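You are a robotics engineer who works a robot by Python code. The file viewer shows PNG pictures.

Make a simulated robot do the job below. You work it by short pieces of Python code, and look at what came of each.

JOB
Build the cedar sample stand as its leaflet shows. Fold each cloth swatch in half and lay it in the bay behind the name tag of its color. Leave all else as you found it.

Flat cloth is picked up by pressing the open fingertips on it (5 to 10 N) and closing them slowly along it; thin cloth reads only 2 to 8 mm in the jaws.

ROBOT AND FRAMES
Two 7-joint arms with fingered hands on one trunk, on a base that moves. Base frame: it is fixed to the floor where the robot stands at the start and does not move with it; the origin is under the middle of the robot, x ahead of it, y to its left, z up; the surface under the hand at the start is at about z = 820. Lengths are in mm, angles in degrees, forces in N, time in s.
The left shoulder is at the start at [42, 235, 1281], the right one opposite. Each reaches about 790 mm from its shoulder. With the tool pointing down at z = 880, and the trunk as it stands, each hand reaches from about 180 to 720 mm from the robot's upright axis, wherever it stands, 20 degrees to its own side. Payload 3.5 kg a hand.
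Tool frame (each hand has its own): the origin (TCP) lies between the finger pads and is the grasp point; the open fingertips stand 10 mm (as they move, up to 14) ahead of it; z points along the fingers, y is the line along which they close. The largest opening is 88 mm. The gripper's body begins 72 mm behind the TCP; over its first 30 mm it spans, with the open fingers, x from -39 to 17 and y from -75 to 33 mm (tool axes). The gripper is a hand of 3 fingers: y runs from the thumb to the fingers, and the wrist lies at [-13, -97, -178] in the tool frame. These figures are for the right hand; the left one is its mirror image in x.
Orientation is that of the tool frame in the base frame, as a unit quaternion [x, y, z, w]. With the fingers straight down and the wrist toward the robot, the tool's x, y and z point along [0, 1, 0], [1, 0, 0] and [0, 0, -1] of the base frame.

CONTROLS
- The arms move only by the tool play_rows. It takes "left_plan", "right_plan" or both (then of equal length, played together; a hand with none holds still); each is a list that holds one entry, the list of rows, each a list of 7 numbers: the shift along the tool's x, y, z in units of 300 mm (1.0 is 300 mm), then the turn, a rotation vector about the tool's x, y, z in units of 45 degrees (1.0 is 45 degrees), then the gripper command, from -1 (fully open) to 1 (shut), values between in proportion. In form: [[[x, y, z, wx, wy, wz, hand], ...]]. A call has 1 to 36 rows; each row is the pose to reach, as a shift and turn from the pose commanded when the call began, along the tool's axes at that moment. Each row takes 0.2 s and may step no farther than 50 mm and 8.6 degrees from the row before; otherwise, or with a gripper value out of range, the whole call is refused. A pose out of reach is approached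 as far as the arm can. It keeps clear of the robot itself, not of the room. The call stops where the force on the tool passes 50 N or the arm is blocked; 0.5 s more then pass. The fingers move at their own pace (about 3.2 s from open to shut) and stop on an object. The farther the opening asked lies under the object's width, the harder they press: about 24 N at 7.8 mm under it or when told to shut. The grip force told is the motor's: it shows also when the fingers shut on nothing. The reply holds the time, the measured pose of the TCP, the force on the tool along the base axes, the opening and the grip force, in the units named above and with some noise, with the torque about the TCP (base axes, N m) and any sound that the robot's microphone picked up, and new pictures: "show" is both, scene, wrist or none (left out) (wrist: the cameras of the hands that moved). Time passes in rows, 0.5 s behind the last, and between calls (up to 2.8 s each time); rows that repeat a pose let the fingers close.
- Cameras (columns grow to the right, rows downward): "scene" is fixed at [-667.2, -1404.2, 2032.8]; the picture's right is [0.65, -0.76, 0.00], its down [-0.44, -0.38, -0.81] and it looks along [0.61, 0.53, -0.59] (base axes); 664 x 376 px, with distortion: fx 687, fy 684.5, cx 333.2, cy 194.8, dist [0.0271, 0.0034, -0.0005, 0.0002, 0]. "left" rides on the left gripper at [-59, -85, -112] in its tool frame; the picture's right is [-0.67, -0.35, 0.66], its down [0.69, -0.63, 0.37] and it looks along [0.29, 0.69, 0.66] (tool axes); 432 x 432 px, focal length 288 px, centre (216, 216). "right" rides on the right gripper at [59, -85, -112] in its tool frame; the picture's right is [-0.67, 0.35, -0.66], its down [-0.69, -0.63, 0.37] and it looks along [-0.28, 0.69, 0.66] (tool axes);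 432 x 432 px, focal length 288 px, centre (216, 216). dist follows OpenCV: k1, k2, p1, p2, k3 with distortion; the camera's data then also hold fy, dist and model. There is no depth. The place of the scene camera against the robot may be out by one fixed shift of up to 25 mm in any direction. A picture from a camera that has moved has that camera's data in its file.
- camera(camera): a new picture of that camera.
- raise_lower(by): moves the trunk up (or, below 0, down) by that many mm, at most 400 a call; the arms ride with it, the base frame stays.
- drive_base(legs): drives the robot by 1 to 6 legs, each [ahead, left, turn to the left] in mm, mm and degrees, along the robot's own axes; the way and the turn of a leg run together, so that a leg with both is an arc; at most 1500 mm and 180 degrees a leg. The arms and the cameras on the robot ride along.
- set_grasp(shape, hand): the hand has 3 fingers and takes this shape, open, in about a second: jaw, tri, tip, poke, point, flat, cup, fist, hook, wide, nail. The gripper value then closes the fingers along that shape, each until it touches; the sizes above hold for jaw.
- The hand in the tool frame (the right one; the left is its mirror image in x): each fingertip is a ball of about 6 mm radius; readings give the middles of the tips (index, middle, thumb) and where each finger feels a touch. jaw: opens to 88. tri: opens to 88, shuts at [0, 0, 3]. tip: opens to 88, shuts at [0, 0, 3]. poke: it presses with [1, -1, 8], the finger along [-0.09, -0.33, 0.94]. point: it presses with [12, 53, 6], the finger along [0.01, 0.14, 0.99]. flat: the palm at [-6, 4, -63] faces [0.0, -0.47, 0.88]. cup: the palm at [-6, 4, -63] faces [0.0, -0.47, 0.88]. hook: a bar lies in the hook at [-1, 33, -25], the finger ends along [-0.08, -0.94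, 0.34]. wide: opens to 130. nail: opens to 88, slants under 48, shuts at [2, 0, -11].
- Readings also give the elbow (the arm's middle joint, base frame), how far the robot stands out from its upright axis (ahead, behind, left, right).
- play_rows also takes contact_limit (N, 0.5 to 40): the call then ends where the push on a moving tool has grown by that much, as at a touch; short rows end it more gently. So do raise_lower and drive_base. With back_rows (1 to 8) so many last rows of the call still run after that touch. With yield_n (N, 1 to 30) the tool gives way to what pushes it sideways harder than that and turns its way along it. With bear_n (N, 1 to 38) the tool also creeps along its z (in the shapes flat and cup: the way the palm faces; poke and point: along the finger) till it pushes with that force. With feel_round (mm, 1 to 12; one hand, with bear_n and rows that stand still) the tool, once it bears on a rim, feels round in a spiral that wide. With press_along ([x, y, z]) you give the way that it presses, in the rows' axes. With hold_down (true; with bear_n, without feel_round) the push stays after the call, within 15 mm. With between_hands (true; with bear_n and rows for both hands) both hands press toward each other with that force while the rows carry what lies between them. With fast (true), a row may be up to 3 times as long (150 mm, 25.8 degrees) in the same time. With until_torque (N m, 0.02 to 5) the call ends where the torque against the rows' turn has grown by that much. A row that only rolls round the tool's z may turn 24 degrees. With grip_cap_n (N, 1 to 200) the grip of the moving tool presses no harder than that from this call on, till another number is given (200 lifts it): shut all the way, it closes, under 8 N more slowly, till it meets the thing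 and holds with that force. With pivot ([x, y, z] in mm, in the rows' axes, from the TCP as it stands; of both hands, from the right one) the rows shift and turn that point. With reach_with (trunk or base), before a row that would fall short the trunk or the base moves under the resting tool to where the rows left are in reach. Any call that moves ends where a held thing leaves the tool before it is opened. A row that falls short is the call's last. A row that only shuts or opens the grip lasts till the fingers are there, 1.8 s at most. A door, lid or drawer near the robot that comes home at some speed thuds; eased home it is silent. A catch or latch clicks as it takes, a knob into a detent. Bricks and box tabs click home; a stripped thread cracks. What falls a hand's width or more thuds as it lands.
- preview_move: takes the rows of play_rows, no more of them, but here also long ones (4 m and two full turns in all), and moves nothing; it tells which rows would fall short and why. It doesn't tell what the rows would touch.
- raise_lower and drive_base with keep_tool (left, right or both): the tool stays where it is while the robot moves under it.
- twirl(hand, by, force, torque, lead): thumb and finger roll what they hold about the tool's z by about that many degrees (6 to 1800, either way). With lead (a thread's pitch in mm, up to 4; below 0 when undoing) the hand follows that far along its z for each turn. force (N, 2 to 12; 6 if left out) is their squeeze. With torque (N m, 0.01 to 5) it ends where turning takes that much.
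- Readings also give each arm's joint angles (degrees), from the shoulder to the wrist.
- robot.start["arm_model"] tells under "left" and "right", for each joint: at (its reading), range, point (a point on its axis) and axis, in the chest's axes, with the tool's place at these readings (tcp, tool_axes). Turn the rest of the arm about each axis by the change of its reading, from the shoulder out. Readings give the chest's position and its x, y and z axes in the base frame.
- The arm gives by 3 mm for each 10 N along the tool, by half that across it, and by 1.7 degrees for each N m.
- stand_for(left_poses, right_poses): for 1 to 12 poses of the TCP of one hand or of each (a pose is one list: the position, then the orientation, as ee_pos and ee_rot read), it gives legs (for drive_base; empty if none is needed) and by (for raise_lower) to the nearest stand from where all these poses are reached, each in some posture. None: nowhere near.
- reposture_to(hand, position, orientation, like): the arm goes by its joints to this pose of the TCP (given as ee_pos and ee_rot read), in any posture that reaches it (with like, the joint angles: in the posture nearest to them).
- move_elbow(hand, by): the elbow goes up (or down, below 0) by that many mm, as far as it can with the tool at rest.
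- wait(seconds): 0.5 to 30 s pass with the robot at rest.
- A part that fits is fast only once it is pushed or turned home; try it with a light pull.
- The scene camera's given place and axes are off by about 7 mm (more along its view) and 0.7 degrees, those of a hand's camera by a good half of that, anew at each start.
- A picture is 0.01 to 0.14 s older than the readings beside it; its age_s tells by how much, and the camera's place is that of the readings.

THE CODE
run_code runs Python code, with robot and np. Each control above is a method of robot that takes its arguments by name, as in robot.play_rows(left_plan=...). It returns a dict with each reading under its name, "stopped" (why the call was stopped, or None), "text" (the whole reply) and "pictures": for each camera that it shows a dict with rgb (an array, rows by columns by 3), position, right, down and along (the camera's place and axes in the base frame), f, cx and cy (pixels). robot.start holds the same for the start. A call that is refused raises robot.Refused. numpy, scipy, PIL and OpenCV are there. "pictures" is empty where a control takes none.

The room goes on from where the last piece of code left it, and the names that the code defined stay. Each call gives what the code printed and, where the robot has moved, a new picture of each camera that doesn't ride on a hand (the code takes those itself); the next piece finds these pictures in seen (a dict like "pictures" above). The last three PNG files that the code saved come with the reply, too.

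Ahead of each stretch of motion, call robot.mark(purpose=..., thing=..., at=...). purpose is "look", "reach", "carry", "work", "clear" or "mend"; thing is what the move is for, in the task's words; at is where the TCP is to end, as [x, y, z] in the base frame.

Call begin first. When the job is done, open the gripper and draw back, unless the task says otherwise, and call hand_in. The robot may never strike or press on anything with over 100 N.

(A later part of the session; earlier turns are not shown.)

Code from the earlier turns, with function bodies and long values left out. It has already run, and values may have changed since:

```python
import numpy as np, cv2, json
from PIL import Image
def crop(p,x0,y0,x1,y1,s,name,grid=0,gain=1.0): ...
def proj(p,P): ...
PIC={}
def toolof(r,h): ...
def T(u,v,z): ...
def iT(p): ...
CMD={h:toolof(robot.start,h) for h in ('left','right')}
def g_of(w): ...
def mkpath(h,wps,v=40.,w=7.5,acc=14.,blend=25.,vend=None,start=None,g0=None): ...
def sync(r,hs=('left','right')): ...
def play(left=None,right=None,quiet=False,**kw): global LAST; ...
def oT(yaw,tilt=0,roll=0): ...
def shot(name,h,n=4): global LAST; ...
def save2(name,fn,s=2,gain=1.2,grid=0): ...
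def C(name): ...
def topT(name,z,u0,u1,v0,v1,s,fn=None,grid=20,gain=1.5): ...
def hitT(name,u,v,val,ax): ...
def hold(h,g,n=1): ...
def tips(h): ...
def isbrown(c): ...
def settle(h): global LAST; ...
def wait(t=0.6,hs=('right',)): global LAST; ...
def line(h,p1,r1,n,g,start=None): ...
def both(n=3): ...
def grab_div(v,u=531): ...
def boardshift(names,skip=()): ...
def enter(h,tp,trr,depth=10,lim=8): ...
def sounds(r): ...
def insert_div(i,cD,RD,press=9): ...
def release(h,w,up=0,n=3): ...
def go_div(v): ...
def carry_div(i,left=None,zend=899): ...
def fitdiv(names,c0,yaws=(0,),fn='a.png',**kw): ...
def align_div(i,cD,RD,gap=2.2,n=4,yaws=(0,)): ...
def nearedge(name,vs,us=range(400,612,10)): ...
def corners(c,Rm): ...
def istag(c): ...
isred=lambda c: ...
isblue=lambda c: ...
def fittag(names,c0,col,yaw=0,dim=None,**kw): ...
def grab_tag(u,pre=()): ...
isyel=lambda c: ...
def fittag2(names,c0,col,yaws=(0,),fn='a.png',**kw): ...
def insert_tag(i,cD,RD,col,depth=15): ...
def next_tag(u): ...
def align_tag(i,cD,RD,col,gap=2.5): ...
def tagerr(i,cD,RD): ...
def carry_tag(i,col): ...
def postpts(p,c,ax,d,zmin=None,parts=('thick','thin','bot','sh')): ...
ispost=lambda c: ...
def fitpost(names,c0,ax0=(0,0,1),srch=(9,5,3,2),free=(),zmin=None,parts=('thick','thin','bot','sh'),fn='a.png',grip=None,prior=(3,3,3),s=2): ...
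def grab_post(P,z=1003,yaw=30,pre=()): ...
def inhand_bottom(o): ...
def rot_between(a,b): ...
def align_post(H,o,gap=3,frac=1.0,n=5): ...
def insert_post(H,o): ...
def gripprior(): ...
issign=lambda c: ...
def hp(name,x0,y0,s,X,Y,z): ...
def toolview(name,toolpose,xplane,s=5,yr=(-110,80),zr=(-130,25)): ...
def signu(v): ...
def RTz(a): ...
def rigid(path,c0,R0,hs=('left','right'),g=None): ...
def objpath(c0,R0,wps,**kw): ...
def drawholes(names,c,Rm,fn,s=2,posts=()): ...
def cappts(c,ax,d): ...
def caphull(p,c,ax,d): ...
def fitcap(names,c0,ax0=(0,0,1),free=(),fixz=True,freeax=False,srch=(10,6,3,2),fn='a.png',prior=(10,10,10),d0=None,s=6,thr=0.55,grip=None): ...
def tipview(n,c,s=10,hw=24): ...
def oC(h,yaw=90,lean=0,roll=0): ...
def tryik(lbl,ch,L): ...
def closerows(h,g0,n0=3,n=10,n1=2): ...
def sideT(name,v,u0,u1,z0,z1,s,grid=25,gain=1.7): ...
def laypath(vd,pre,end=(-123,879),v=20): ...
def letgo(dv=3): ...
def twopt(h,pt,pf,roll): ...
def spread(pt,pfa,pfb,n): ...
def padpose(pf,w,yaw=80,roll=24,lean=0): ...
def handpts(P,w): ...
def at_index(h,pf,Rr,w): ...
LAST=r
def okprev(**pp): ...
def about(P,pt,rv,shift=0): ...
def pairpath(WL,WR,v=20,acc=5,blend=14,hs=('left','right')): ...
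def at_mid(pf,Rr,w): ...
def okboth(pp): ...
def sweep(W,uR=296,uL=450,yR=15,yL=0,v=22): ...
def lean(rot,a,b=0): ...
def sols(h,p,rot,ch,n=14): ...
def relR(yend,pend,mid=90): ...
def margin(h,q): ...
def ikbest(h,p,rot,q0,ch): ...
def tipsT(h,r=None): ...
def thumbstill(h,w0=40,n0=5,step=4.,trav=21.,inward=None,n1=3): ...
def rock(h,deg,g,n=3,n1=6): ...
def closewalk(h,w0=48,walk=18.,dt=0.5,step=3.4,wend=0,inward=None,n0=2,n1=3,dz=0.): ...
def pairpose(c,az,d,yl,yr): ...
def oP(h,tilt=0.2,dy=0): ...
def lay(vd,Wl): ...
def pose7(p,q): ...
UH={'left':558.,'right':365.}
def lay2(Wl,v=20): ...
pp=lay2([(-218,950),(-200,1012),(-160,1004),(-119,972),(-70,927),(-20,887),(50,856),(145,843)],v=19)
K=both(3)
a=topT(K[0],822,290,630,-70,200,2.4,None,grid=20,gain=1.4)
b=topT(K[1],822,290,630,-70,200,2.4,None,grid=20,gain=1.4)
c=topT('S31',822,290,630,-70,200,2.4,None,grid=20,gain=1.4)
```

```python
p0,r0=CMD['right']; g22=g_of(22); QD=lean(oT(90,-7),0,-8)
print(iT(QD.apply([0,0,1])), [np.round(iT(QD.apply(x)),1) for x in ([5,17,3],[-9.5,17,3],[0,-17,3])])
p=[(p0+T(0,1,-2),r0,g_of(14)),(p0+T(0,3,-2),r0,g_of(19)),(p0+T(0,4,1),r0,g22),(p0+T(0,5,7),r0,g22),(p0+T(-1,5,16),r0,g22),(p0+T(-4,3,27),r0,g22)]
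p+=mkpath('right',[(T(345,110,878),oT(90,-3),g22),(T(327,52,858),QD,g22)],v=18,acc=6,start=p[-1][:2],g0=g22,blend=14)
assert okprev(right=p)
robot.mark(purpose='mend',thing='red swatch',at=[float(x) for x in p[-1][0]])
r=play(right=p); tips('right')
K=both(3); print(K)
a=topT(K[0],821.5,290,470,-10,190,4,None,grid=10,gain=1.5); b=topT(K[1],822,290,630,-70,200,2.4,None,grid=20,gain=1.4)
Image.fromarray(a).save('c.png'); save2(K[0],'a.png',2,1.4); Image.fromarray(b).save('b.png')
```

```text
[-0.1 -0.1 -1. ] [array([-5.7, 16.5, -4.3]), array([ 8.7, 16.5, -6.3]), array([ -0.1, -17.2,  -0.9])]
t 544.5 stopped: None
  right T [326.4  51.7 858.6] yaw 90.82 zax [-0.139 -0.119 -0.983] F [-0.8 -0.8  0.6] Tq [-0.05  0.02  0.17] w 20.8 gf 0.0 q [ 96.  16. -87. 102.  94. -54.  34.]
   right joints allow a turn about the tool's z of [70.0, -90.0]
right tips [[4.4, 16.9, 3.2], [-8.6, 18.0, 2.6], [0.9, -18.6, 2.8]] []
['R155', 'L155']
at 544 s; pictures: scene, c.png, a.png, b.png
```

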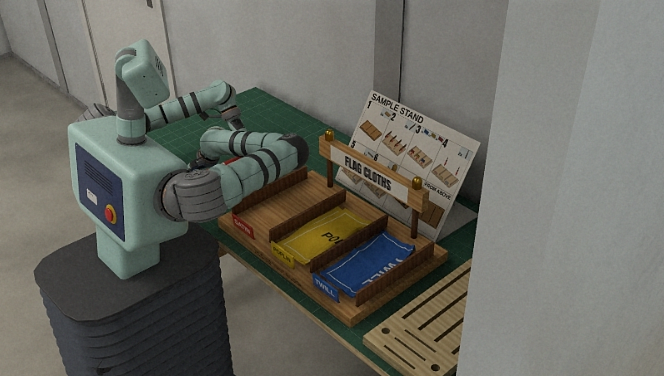

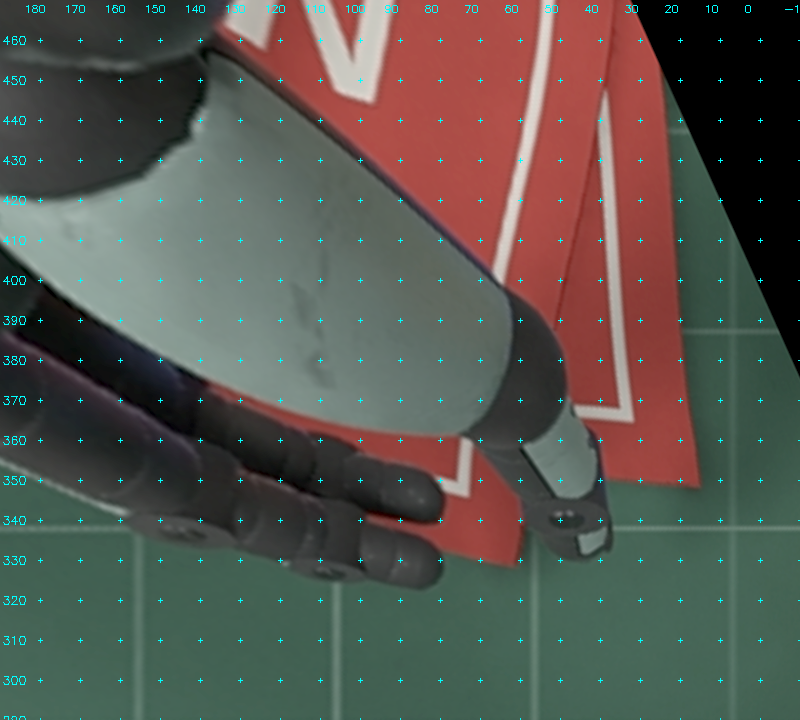

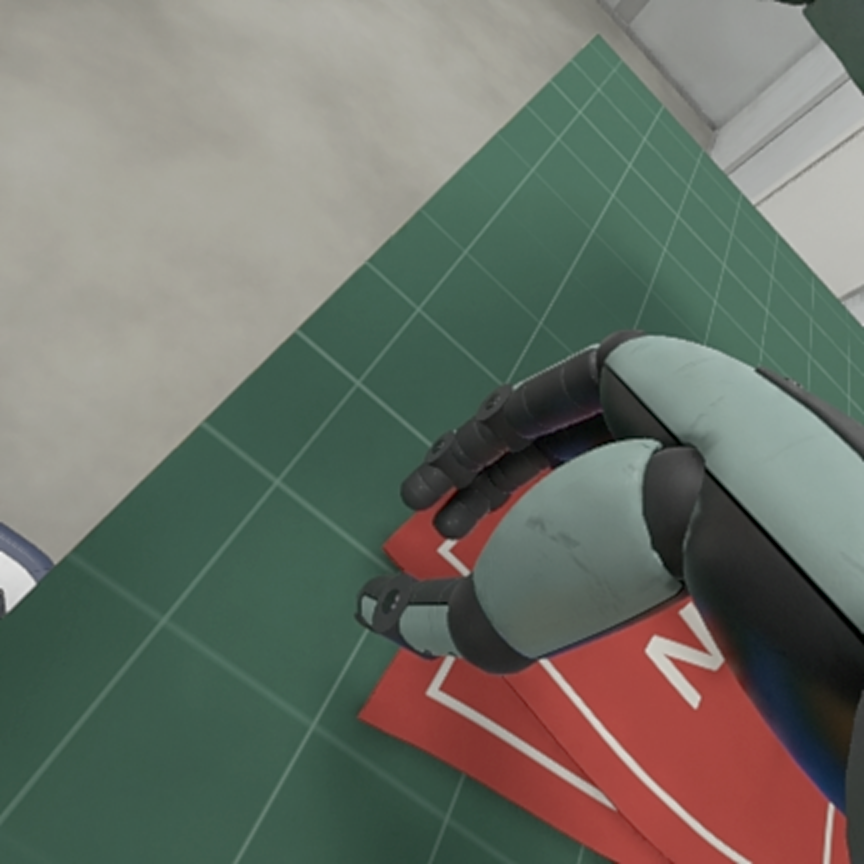

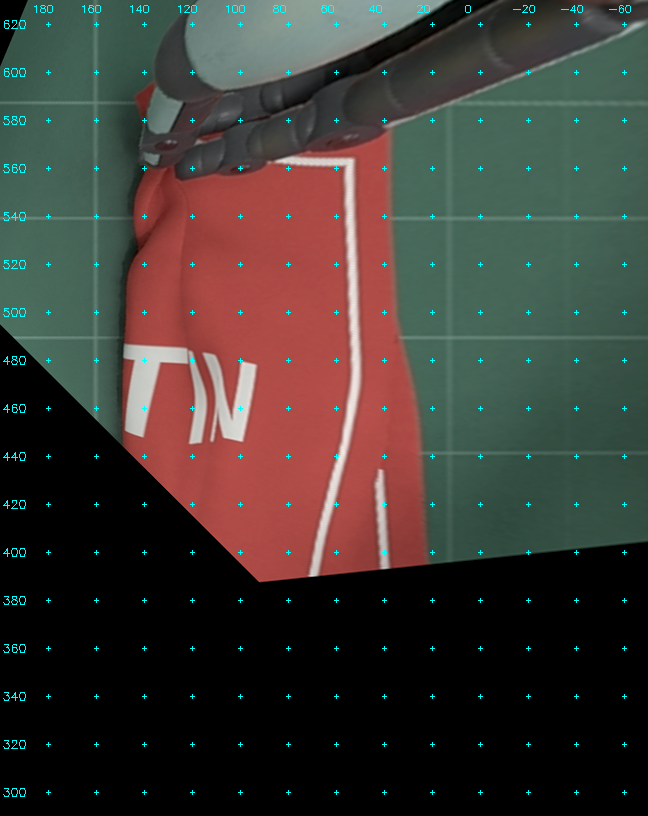

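```python
pm,qm=toolof(LAST,'right'); ball=pm+qm.apply(LAST['right_fingertips'][1]); uv=proj(C(K[0]),ball[None])[0]
print('ball',iT(ball),'appears at',hitT(K[0],uv[0],uv[1],821.5,2))
sync(LAST); off=iT(ball)-iT(pm); r0=CMD['right'][1]
A=np.array([338.5,71.5,0])-off*[1,1,0]; B=A+[5,-46,0]; zc=830.4
dn=mkpath('right',[(T(A[0],A[1],842),r0,g22),(T(A[0],A[1],zc),r0,g22)],v=8,acc=3,blend=5)
dr=mkpath('right',[(T(B[0],B[1],zc),r0,g22)],v=6,acc=2,blend=3,start=dn[-1][:2],g0=g22)
pL,rL=CMD['left']; fl=[(pL+T(-11,-4,-3)*(i+1)/len(dr),rL,1) for i in range(len(dr))]
pp={'right':dn+[dn[-1]]+dr,'left':hold('left',1,len(dn)+1)+fl}; print(len(pp['right']),A,B); assert okboth(pp)
robot.mark(purpose='mend',thing='red swatch',at=[float(x) for x in dr[-1][0]])
r=play(**pp); tips('right')
K=both(3); print(K)
a=topT(K[0],821.5,290,470,-10,190,4,None,grid=10,gain=1.5); b=topT(K[1],822,290,630,-70,200,2.4,None,grid=20,gain=1.4)
Image.fromarray(a).save('c.png'); save2(K[0],'a.png',2,1.4); Image.fromarray(b).save('b.png')
```

```text
ball [334.3  69.2 852.7] appears at [346.1  89.8 821.5]
17 [330.6  54.    0. ] [335.6   8.    0. ]
t 548.3 stopped: None
  left T [547.5 141.3 841.3] yaw -90.21 zax [ 0.  0. -1.] F [ 2.3  2.7 -1.2] Tq [-0.2   0.33 -0.35] w 7.8 gf 14.2 q [  45.   50.  -23.   84.  124. -103.  -33.]
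  right T [336.1   8.9 831.6] yaw 90.81 zax [-0.139 -0.117 -0.983] F [-1.  -0.7  7.1] Tq [-0.15  0.06  0.01] w 20.5 gf 0.0 q [ 91.  22. -90. 107.  90. -52.  31.]
   right_touch [[1.3, 16.9, 10.7], [-13.4, 13.0, 8.6], None]
   left joints allow a turn about the tool's z of [200.0, -160.0]
   right joints allow a turn about the tool's z of [90.0, -110.0]
right tips [[4.9, 15.7, 3.9], [-9.6, 14.5, 2.0], [0.9, -18.6, 2.8]] [('right_touch', [[1.3, 16.9, 10.7], [-13.4, 13.0, 8.6], None])]
['R156', 'L156']
at 550 s; pictures: scene, c.png, a.png, b.png
```

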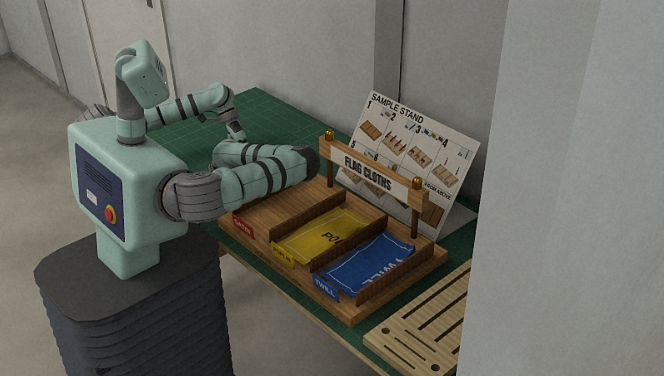

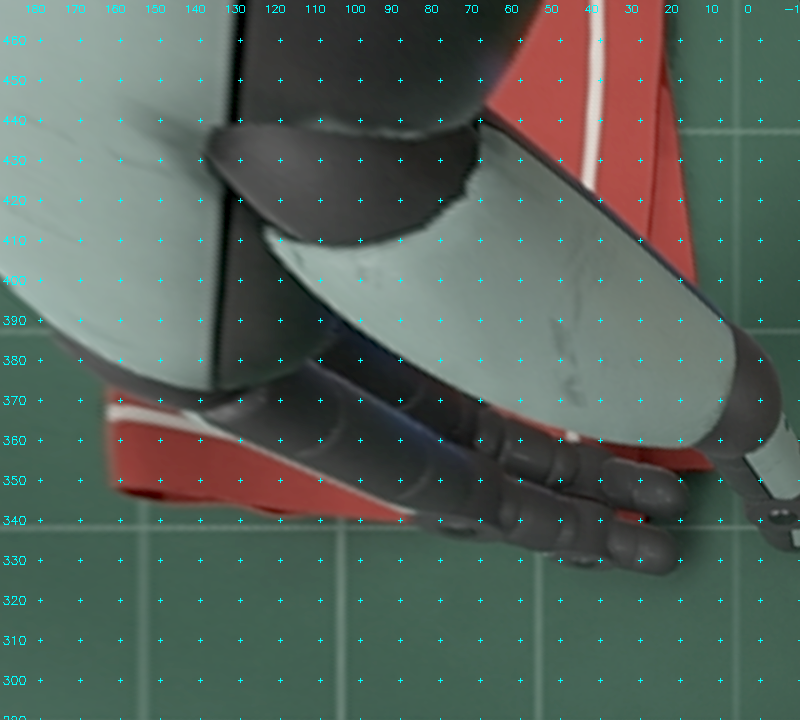

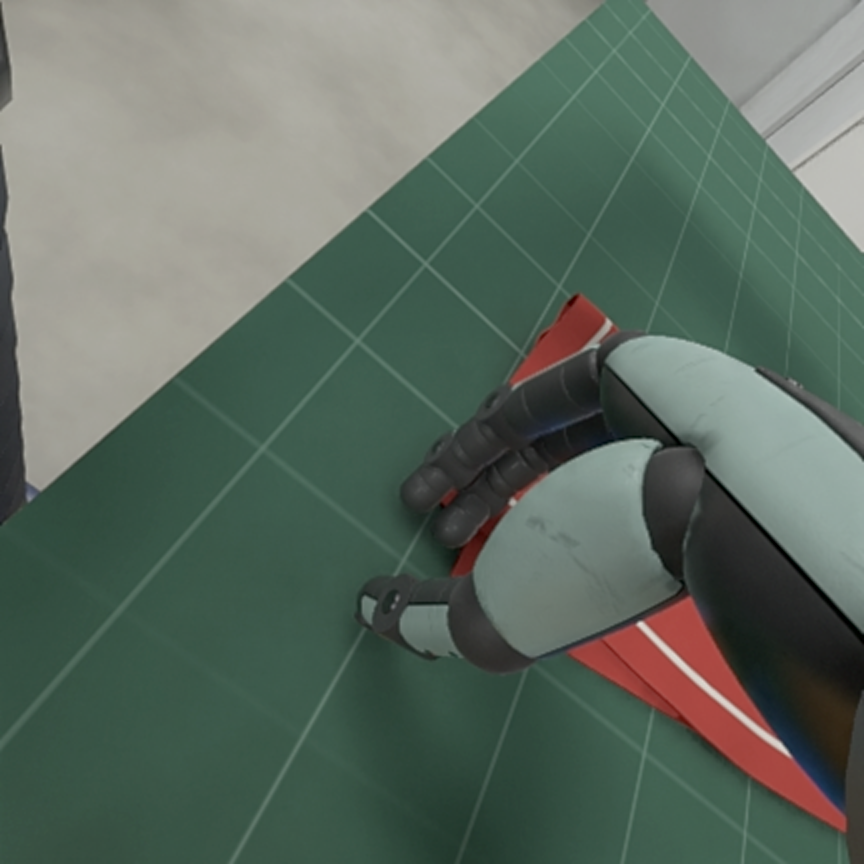

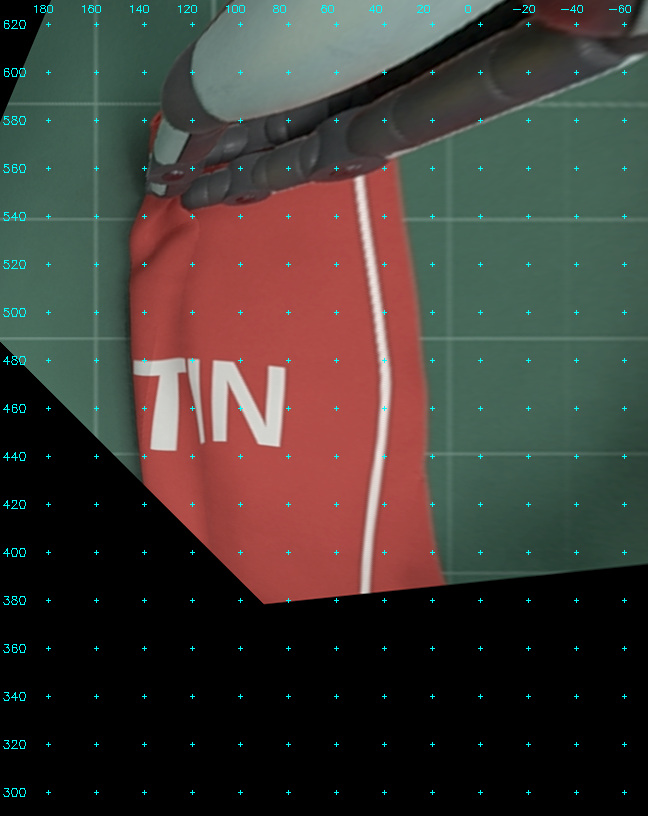

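```python
p0,r0=CMD['right']
p=[(p0+T(0,0,4),r0,g22),(p0+T(-1,1,11),r0,g22),(p0+T(-3,6,19),r0,g22),(p0+T(-6,14,25),r0,g22),(p0+T(-8,21,27),r0,g22)]
robot.mark(purpose='mend',thing='red swatch',at=[float(x) for x in p[-1][0]])
r=play(right=p); tips('right')
K=both(4); print(K)
a=topT(K[0],821.5,310,420,-20,120,6,None,grid=10,gain=1.7); b=topT(K[1],822,290,630,-70,200,2.4,None,grid=20,gain=1.4)
Image.fromarray(a).save('c.png'); save2(K[0],'a.png',2,1.6)
```

```text
t 551.3 stopped: None
  right T [328.3  29.8 857.3] yaw 90.71 zax [-0.139 -0.121 -0.983] F [-1.8 -1.   0. ] Tq [ 0.19 -0.04 -0.25] w 21.9 gf 0.1 q [ 95.  20. -88. 106.  93. -53.  35.]
   right joints allow a turn about the tool's z of [80.0, -100.0]
right tips [[5.1, 16.4, 2.4], [-8.9, 18.0, 3.4], [0.9, -18.6, 2.8]] []
['R157', 'L157']
at 552 s; pictures: scene, c.png, a.png
```

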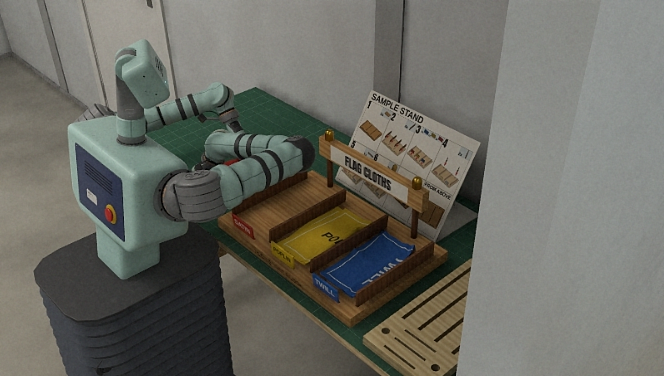

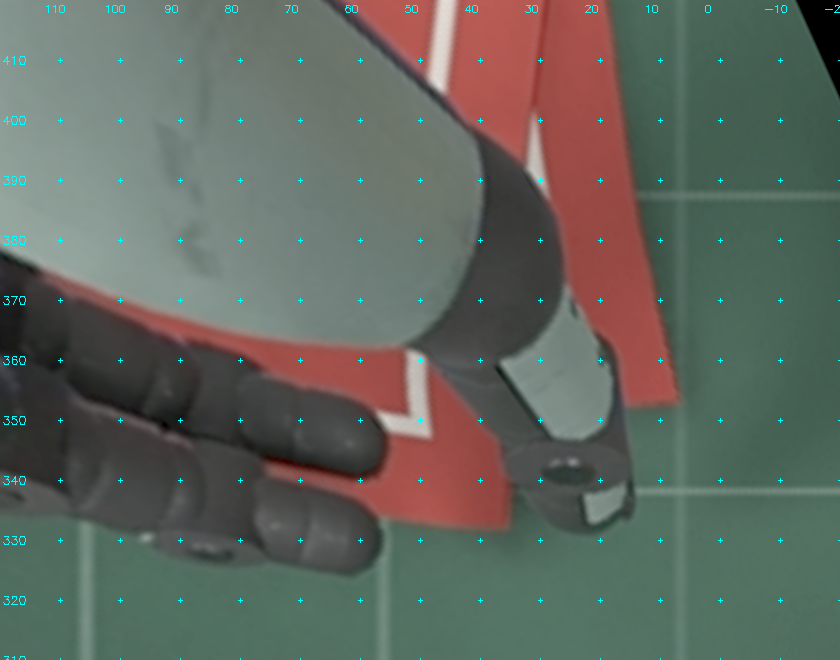

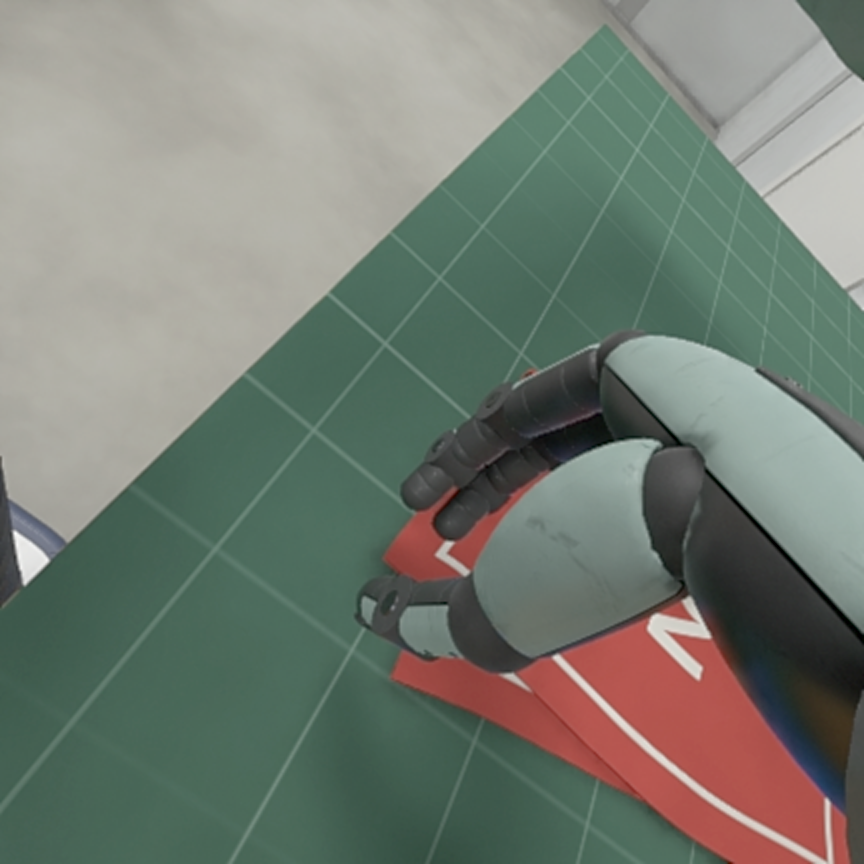

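```python
sync(LAST); QD=lean(oT(90,-7),0,-12); off=iT(QD.apply(LAST['right_fingertips'][1])); print(off,iT(QD.apply(LAST['right_fingertips'][0])))
A=np.array([341.5,57,0])-off*[1,1,0]; B=A+[3,-36,0]; zc=820.6+6-off[2]-2.2; print(zc)
dn=mkpath('right',[(T(A[0],A[1],844),QD,g22),(T(A[0],A[1],zc),QD,g22)],v=9,acc=3,blend=5)
dr=mkpath('right',[(T(B[0],B[1],zc),QD,g22)],v=5,acc=2,blend=3,start=dn[-1][:2],g0=g22)
pe=dr[-1][0]; up=[(pe+T(0,0,4),QD,g22),(pe+T(-1,0,11),QD,g22),(pe+T(-3,2,19),QD,g22),(pe+T(-6,6,25),QD,g22),(pe+T(-8,10,27),QD,g22)]
pL,rL=CMD['left']; fl=[(pL+T(-7,-3,0)*min(1,(i+2)/len(dr)),rL,1) for i in range(len(dr))]
pp={'right':dn+[dn[-1]]+dr+up,'left':hold('left',1,len(dn)+1)+fl}; print(len(pp['right']),A,B); assert okboth(pp)
robot.mark(purpose='mend',thing='red swatch',at=[float(x) for x in dr[-1][0]])
r=play(**pp); tips('right')
K=both(4); print(K)
a=topT(K[0],821.5,310,420,-40,100,6,None,grid=10,gain=1.7); b=topT(K[1],822,290,630,-70,200,2.4,None,grid=20,gain=1.4)
Image.fromarray(a).save('c.png'); save2(K[0],'a.png',2,1.6); Image.fromarray(b).save('b.png')
```

```text
[ 7.5 17.5 -7.3] [-5.9 16.  -3.2]
831.6970383189383
21 [334.   39.5   0. ] [337.    3.5   0. ]
t 556.5 stopped: None
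  left T [540.2 138.5 841. ] yaw -90.21 zax [ 0.  0. -1.] F [-0.5  1.1  1.3] Tq [ 0.24 -0.12 -0.19] w 7.8 gf 13.8 q [  44.   51.  -23.   86.  124. -102.  -32.]
  right T [329.1  13.2 858.9] yaw 91.50 zax [-0.204 -0.123 -0.971] F [-3.6 -1.3 -0.4] Tq [ 0.2  -0.38 -0.27] w 21.6 gf 0.1 q [ 94.  23. -88. 107.  99. -52.  29.]
   left joints allow a turn about the tool's z of [200.0, -150.0]
   right joints allow a turn about the tool's z of [80.0, -90.0]
right tips [[5.1, 16.4, 2.4], [-9.5, 17.1, 3.1], [0.9, -18.6, 2.8]] []
['R158', 'L158']
at 557 s; pictures: scene, c.png, a.png, b.png
```

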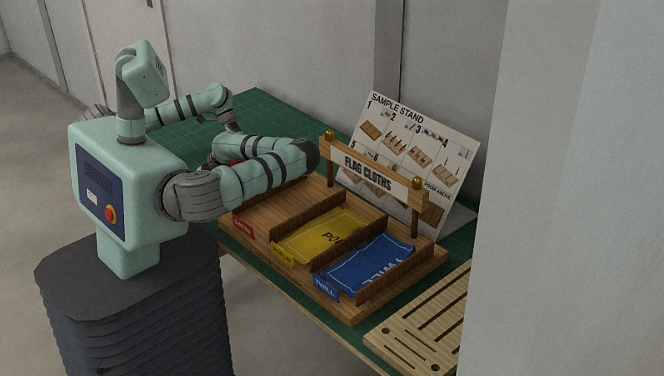

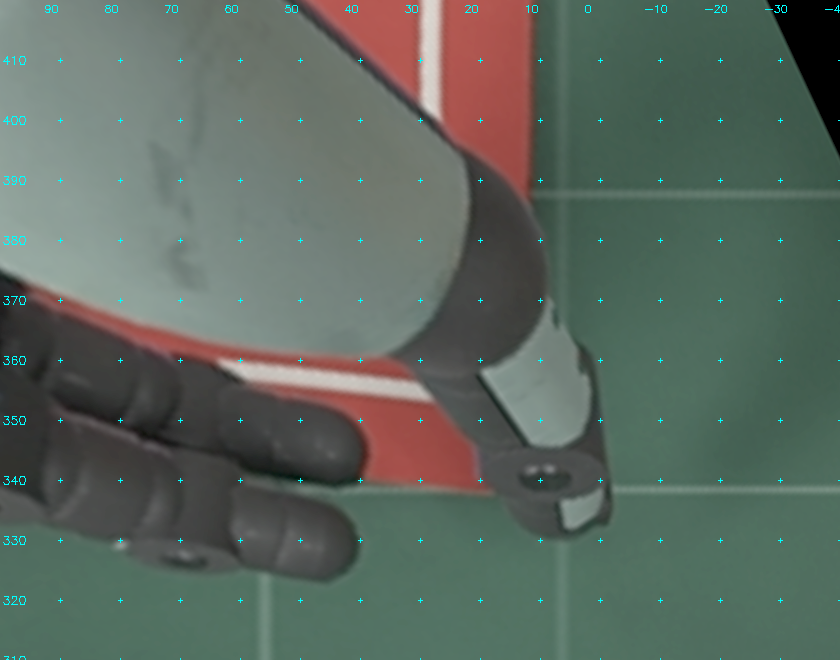

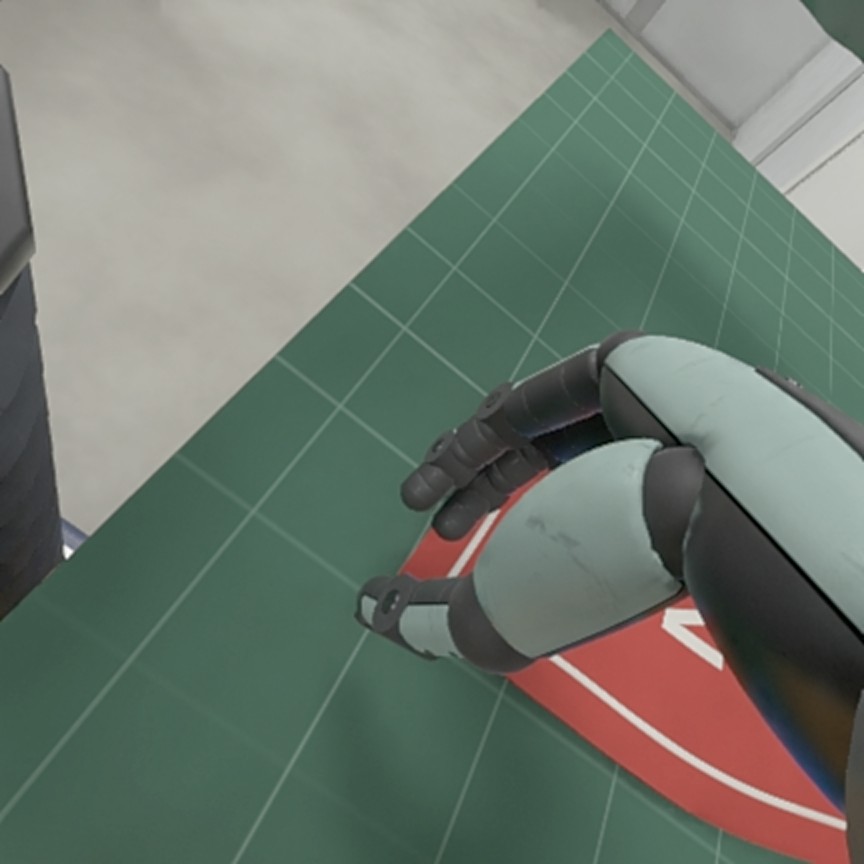

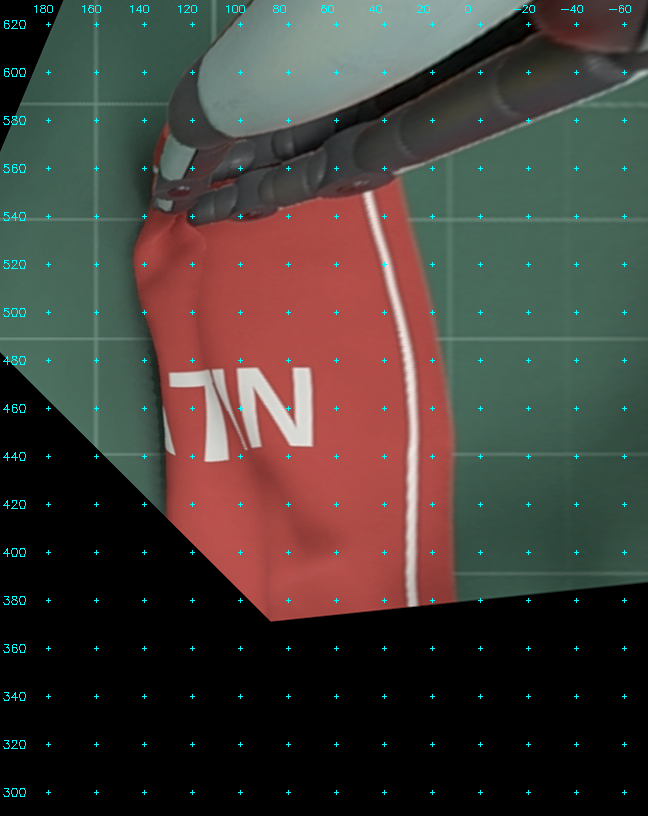

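```python
sync(LAST); g36=g_of(36)
p=mkpath('right',[(T(350,70,868),oT(90,-2),g_of(30)),(T(370,108,866),oP('right',0.3),g36)],v=16,acc=5,blend=14)
assert okprev(right=p)
robot.mark(purpose='mend',thing='red swatch',at=[float(x) for x in p[-1][0]])
r=play(right=p); tips('right')
K=both(4); print(K); shot('S32','scene',4)
a=topT(K[0],826,310,470,20,180,5,None,grid=10,gain=1.7)
Image.fromarray(a).save('c.png'); save2(K[0],'a.png',2,1.6); save2(K[1],'b.png',2,1.6)
```

```text
t 558.9 stopped: None
  right T [369.9 108.2 866.3] yaw 90.24 zax [-0.     0.006 -1.   ] F [-1.4 -2.9 -0.5] Tq [ 0.43  0.02 -0.08] w 34.0 gf 0.0 q [ 96.  10. -85.  92.  86. -49.  30.]
   right joints allow a turn about the tool's z of [70.0, -70.0]
right tips [[5.6, 22.9, 3.2], [-8.9, 23.9, 2.9], [-1.0, -23.6, 2.9]] []
['R159', 'L159']
at 560 s; pictures: scene, c.png, a.png, b.png
```

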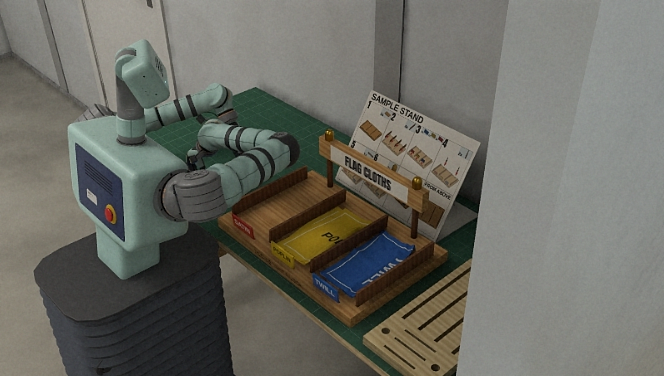

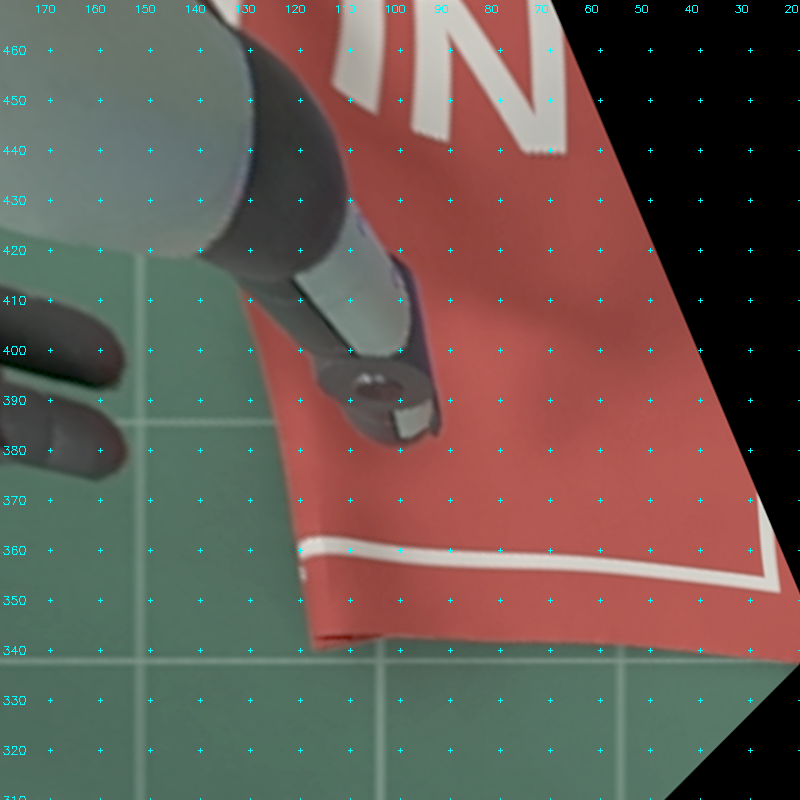

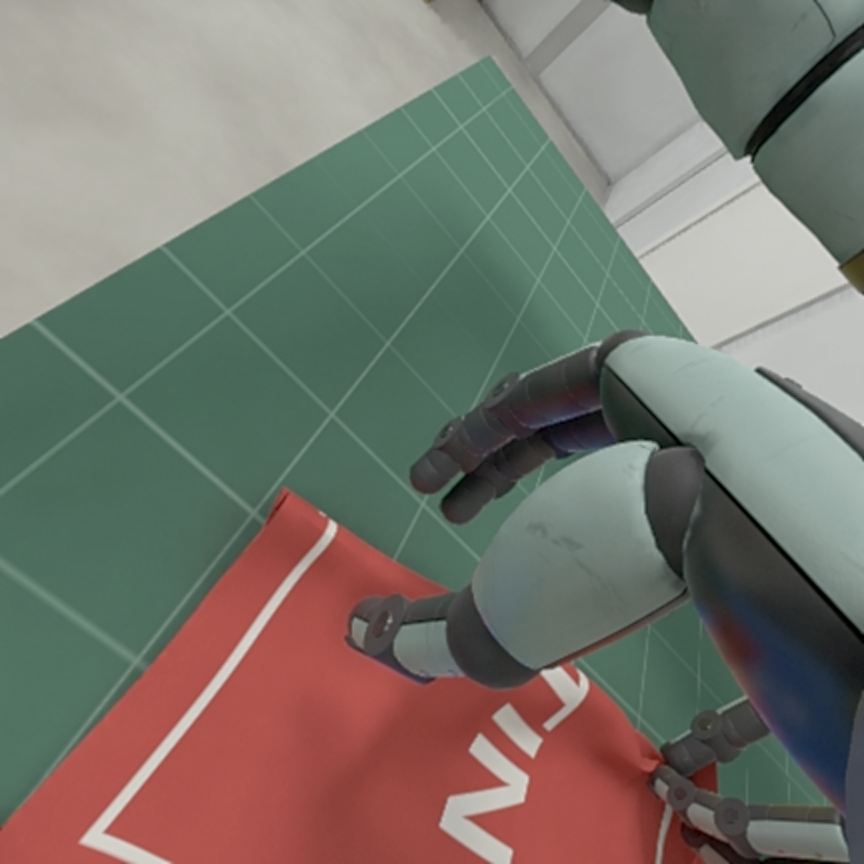

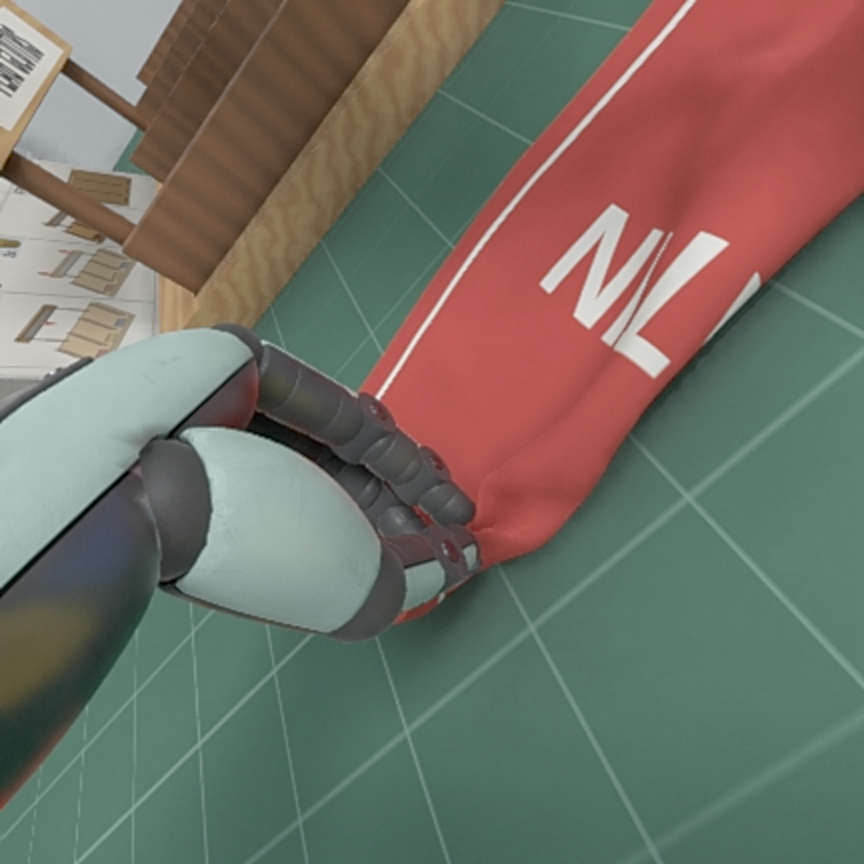

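```python
shot('R160','right',8); crop(PIC['R160'],110,225,200,300,10,'a.png',0,1.7); crop(PIC['S32'],160,120,280,220,8,'b.png',0,1.5)
for n in ('R156','R158','R160','L159'): print(n,iT(C(n)['position']))
crop(PIC['R156'],250,135,320,200,12,'c.png',0,1.7)
```

```text
R156 [292.3 -64.  962.7]
R158 [294.4 -59.6 992.6]
R160 [308.8  19.9 979.8]
L159 [480.8 222.5 951.3]
at 560 s; pictures: a.png, b.png, c.png
```

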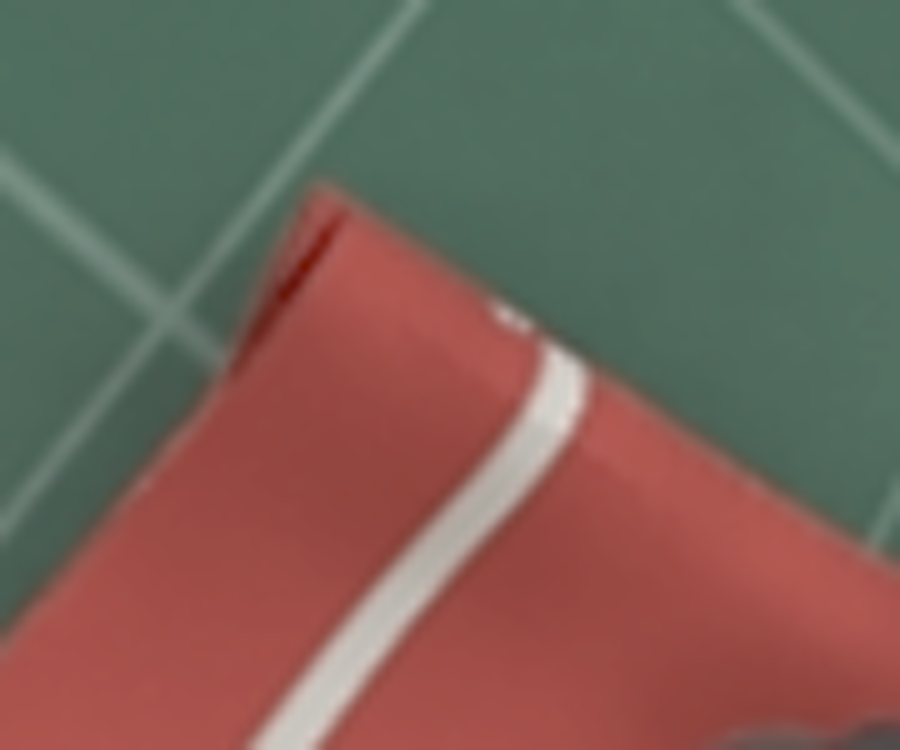

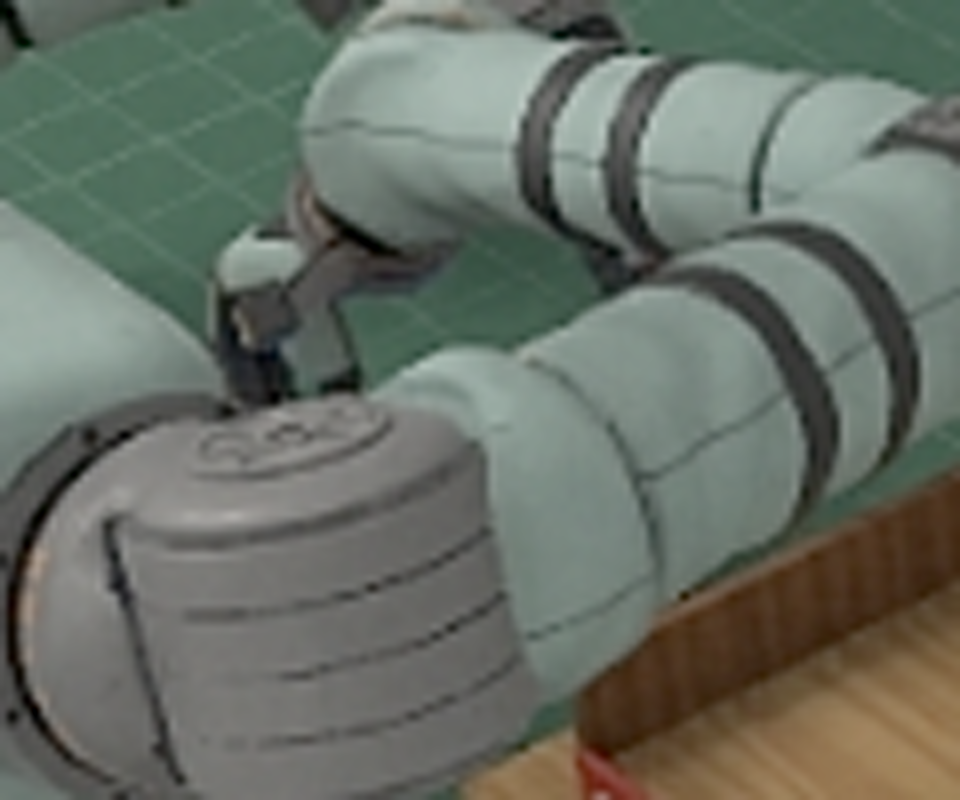

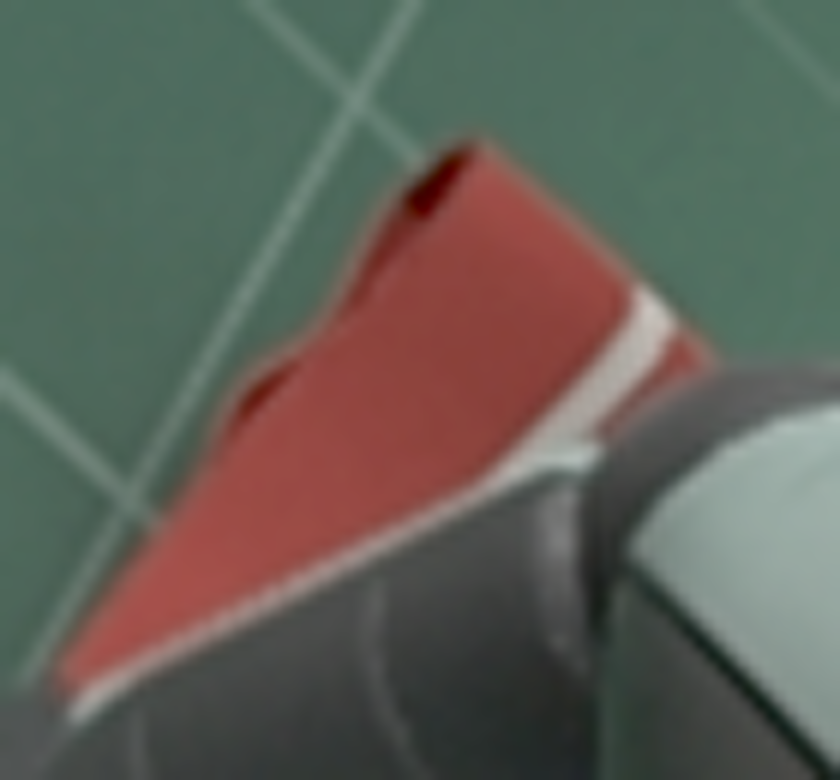

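```python
sync(LAST); g20=g_of(20); QP=oT(101,-4); th=QP.apply([0,-16.5,3]); PR=T(368,117.3,0)-th*[1,1,0]; print(iT(PR))
p=[(CMD['right'][0]*.6+(PR+[0,0,860])*.4,oT(94,-1.5),g_of(29))]+[(PR+[0,0,z],QP if z<858 else oT(99,-3),g) for z,g in ((859,g_of(24)),(853,g20),(847,g20),(842,g20),(838,g20),(835,g20),(832,g20),(830,g20),(829,g20))]
assert okprev(right=p)
robot.mark(purpose='mend',thing='red swatch',at=[float(x) for x in p[-1][0]])
r=play(right=p); tips('right')
K=both(4); print(K)
crop(PIC[K[0]],130,200,290,360,6,'a.png',0,1.7); save2(K[1],'b.png',2,1.6); topT(K[0],824,310,430,50,170,6,'c.png',grid=10,gain=1.7);
```

```text
[364.8 133.7   0. ]
t 562.0 stopped: None
  right T [364.8 134.  830.7] yaw 100.91 zax [ 0.009 -0.063 -0.998] F [-1.   1.   5.9] Tq [ 0.   -0.02  0.  ] w 21.3 gf 0.2 q [ 93.   1. -85.  76. 100. -53.   6.]
   right_touch [[8.0, 16.1, 9.7], None, None]
   right joints allow a turn about the tool's z of [60.0, -40.0]
right tips [[5.2, 15.1, 3.2], [-8.5, 16.6, 3.3], [-0.6, -16.4, 1.9]] [('right_touch', [[8.0, 16.1, 9.7], None, None])]
['R160', 'L160']
at 562 s; pictures: scene, a.png, b.png, c.png
```

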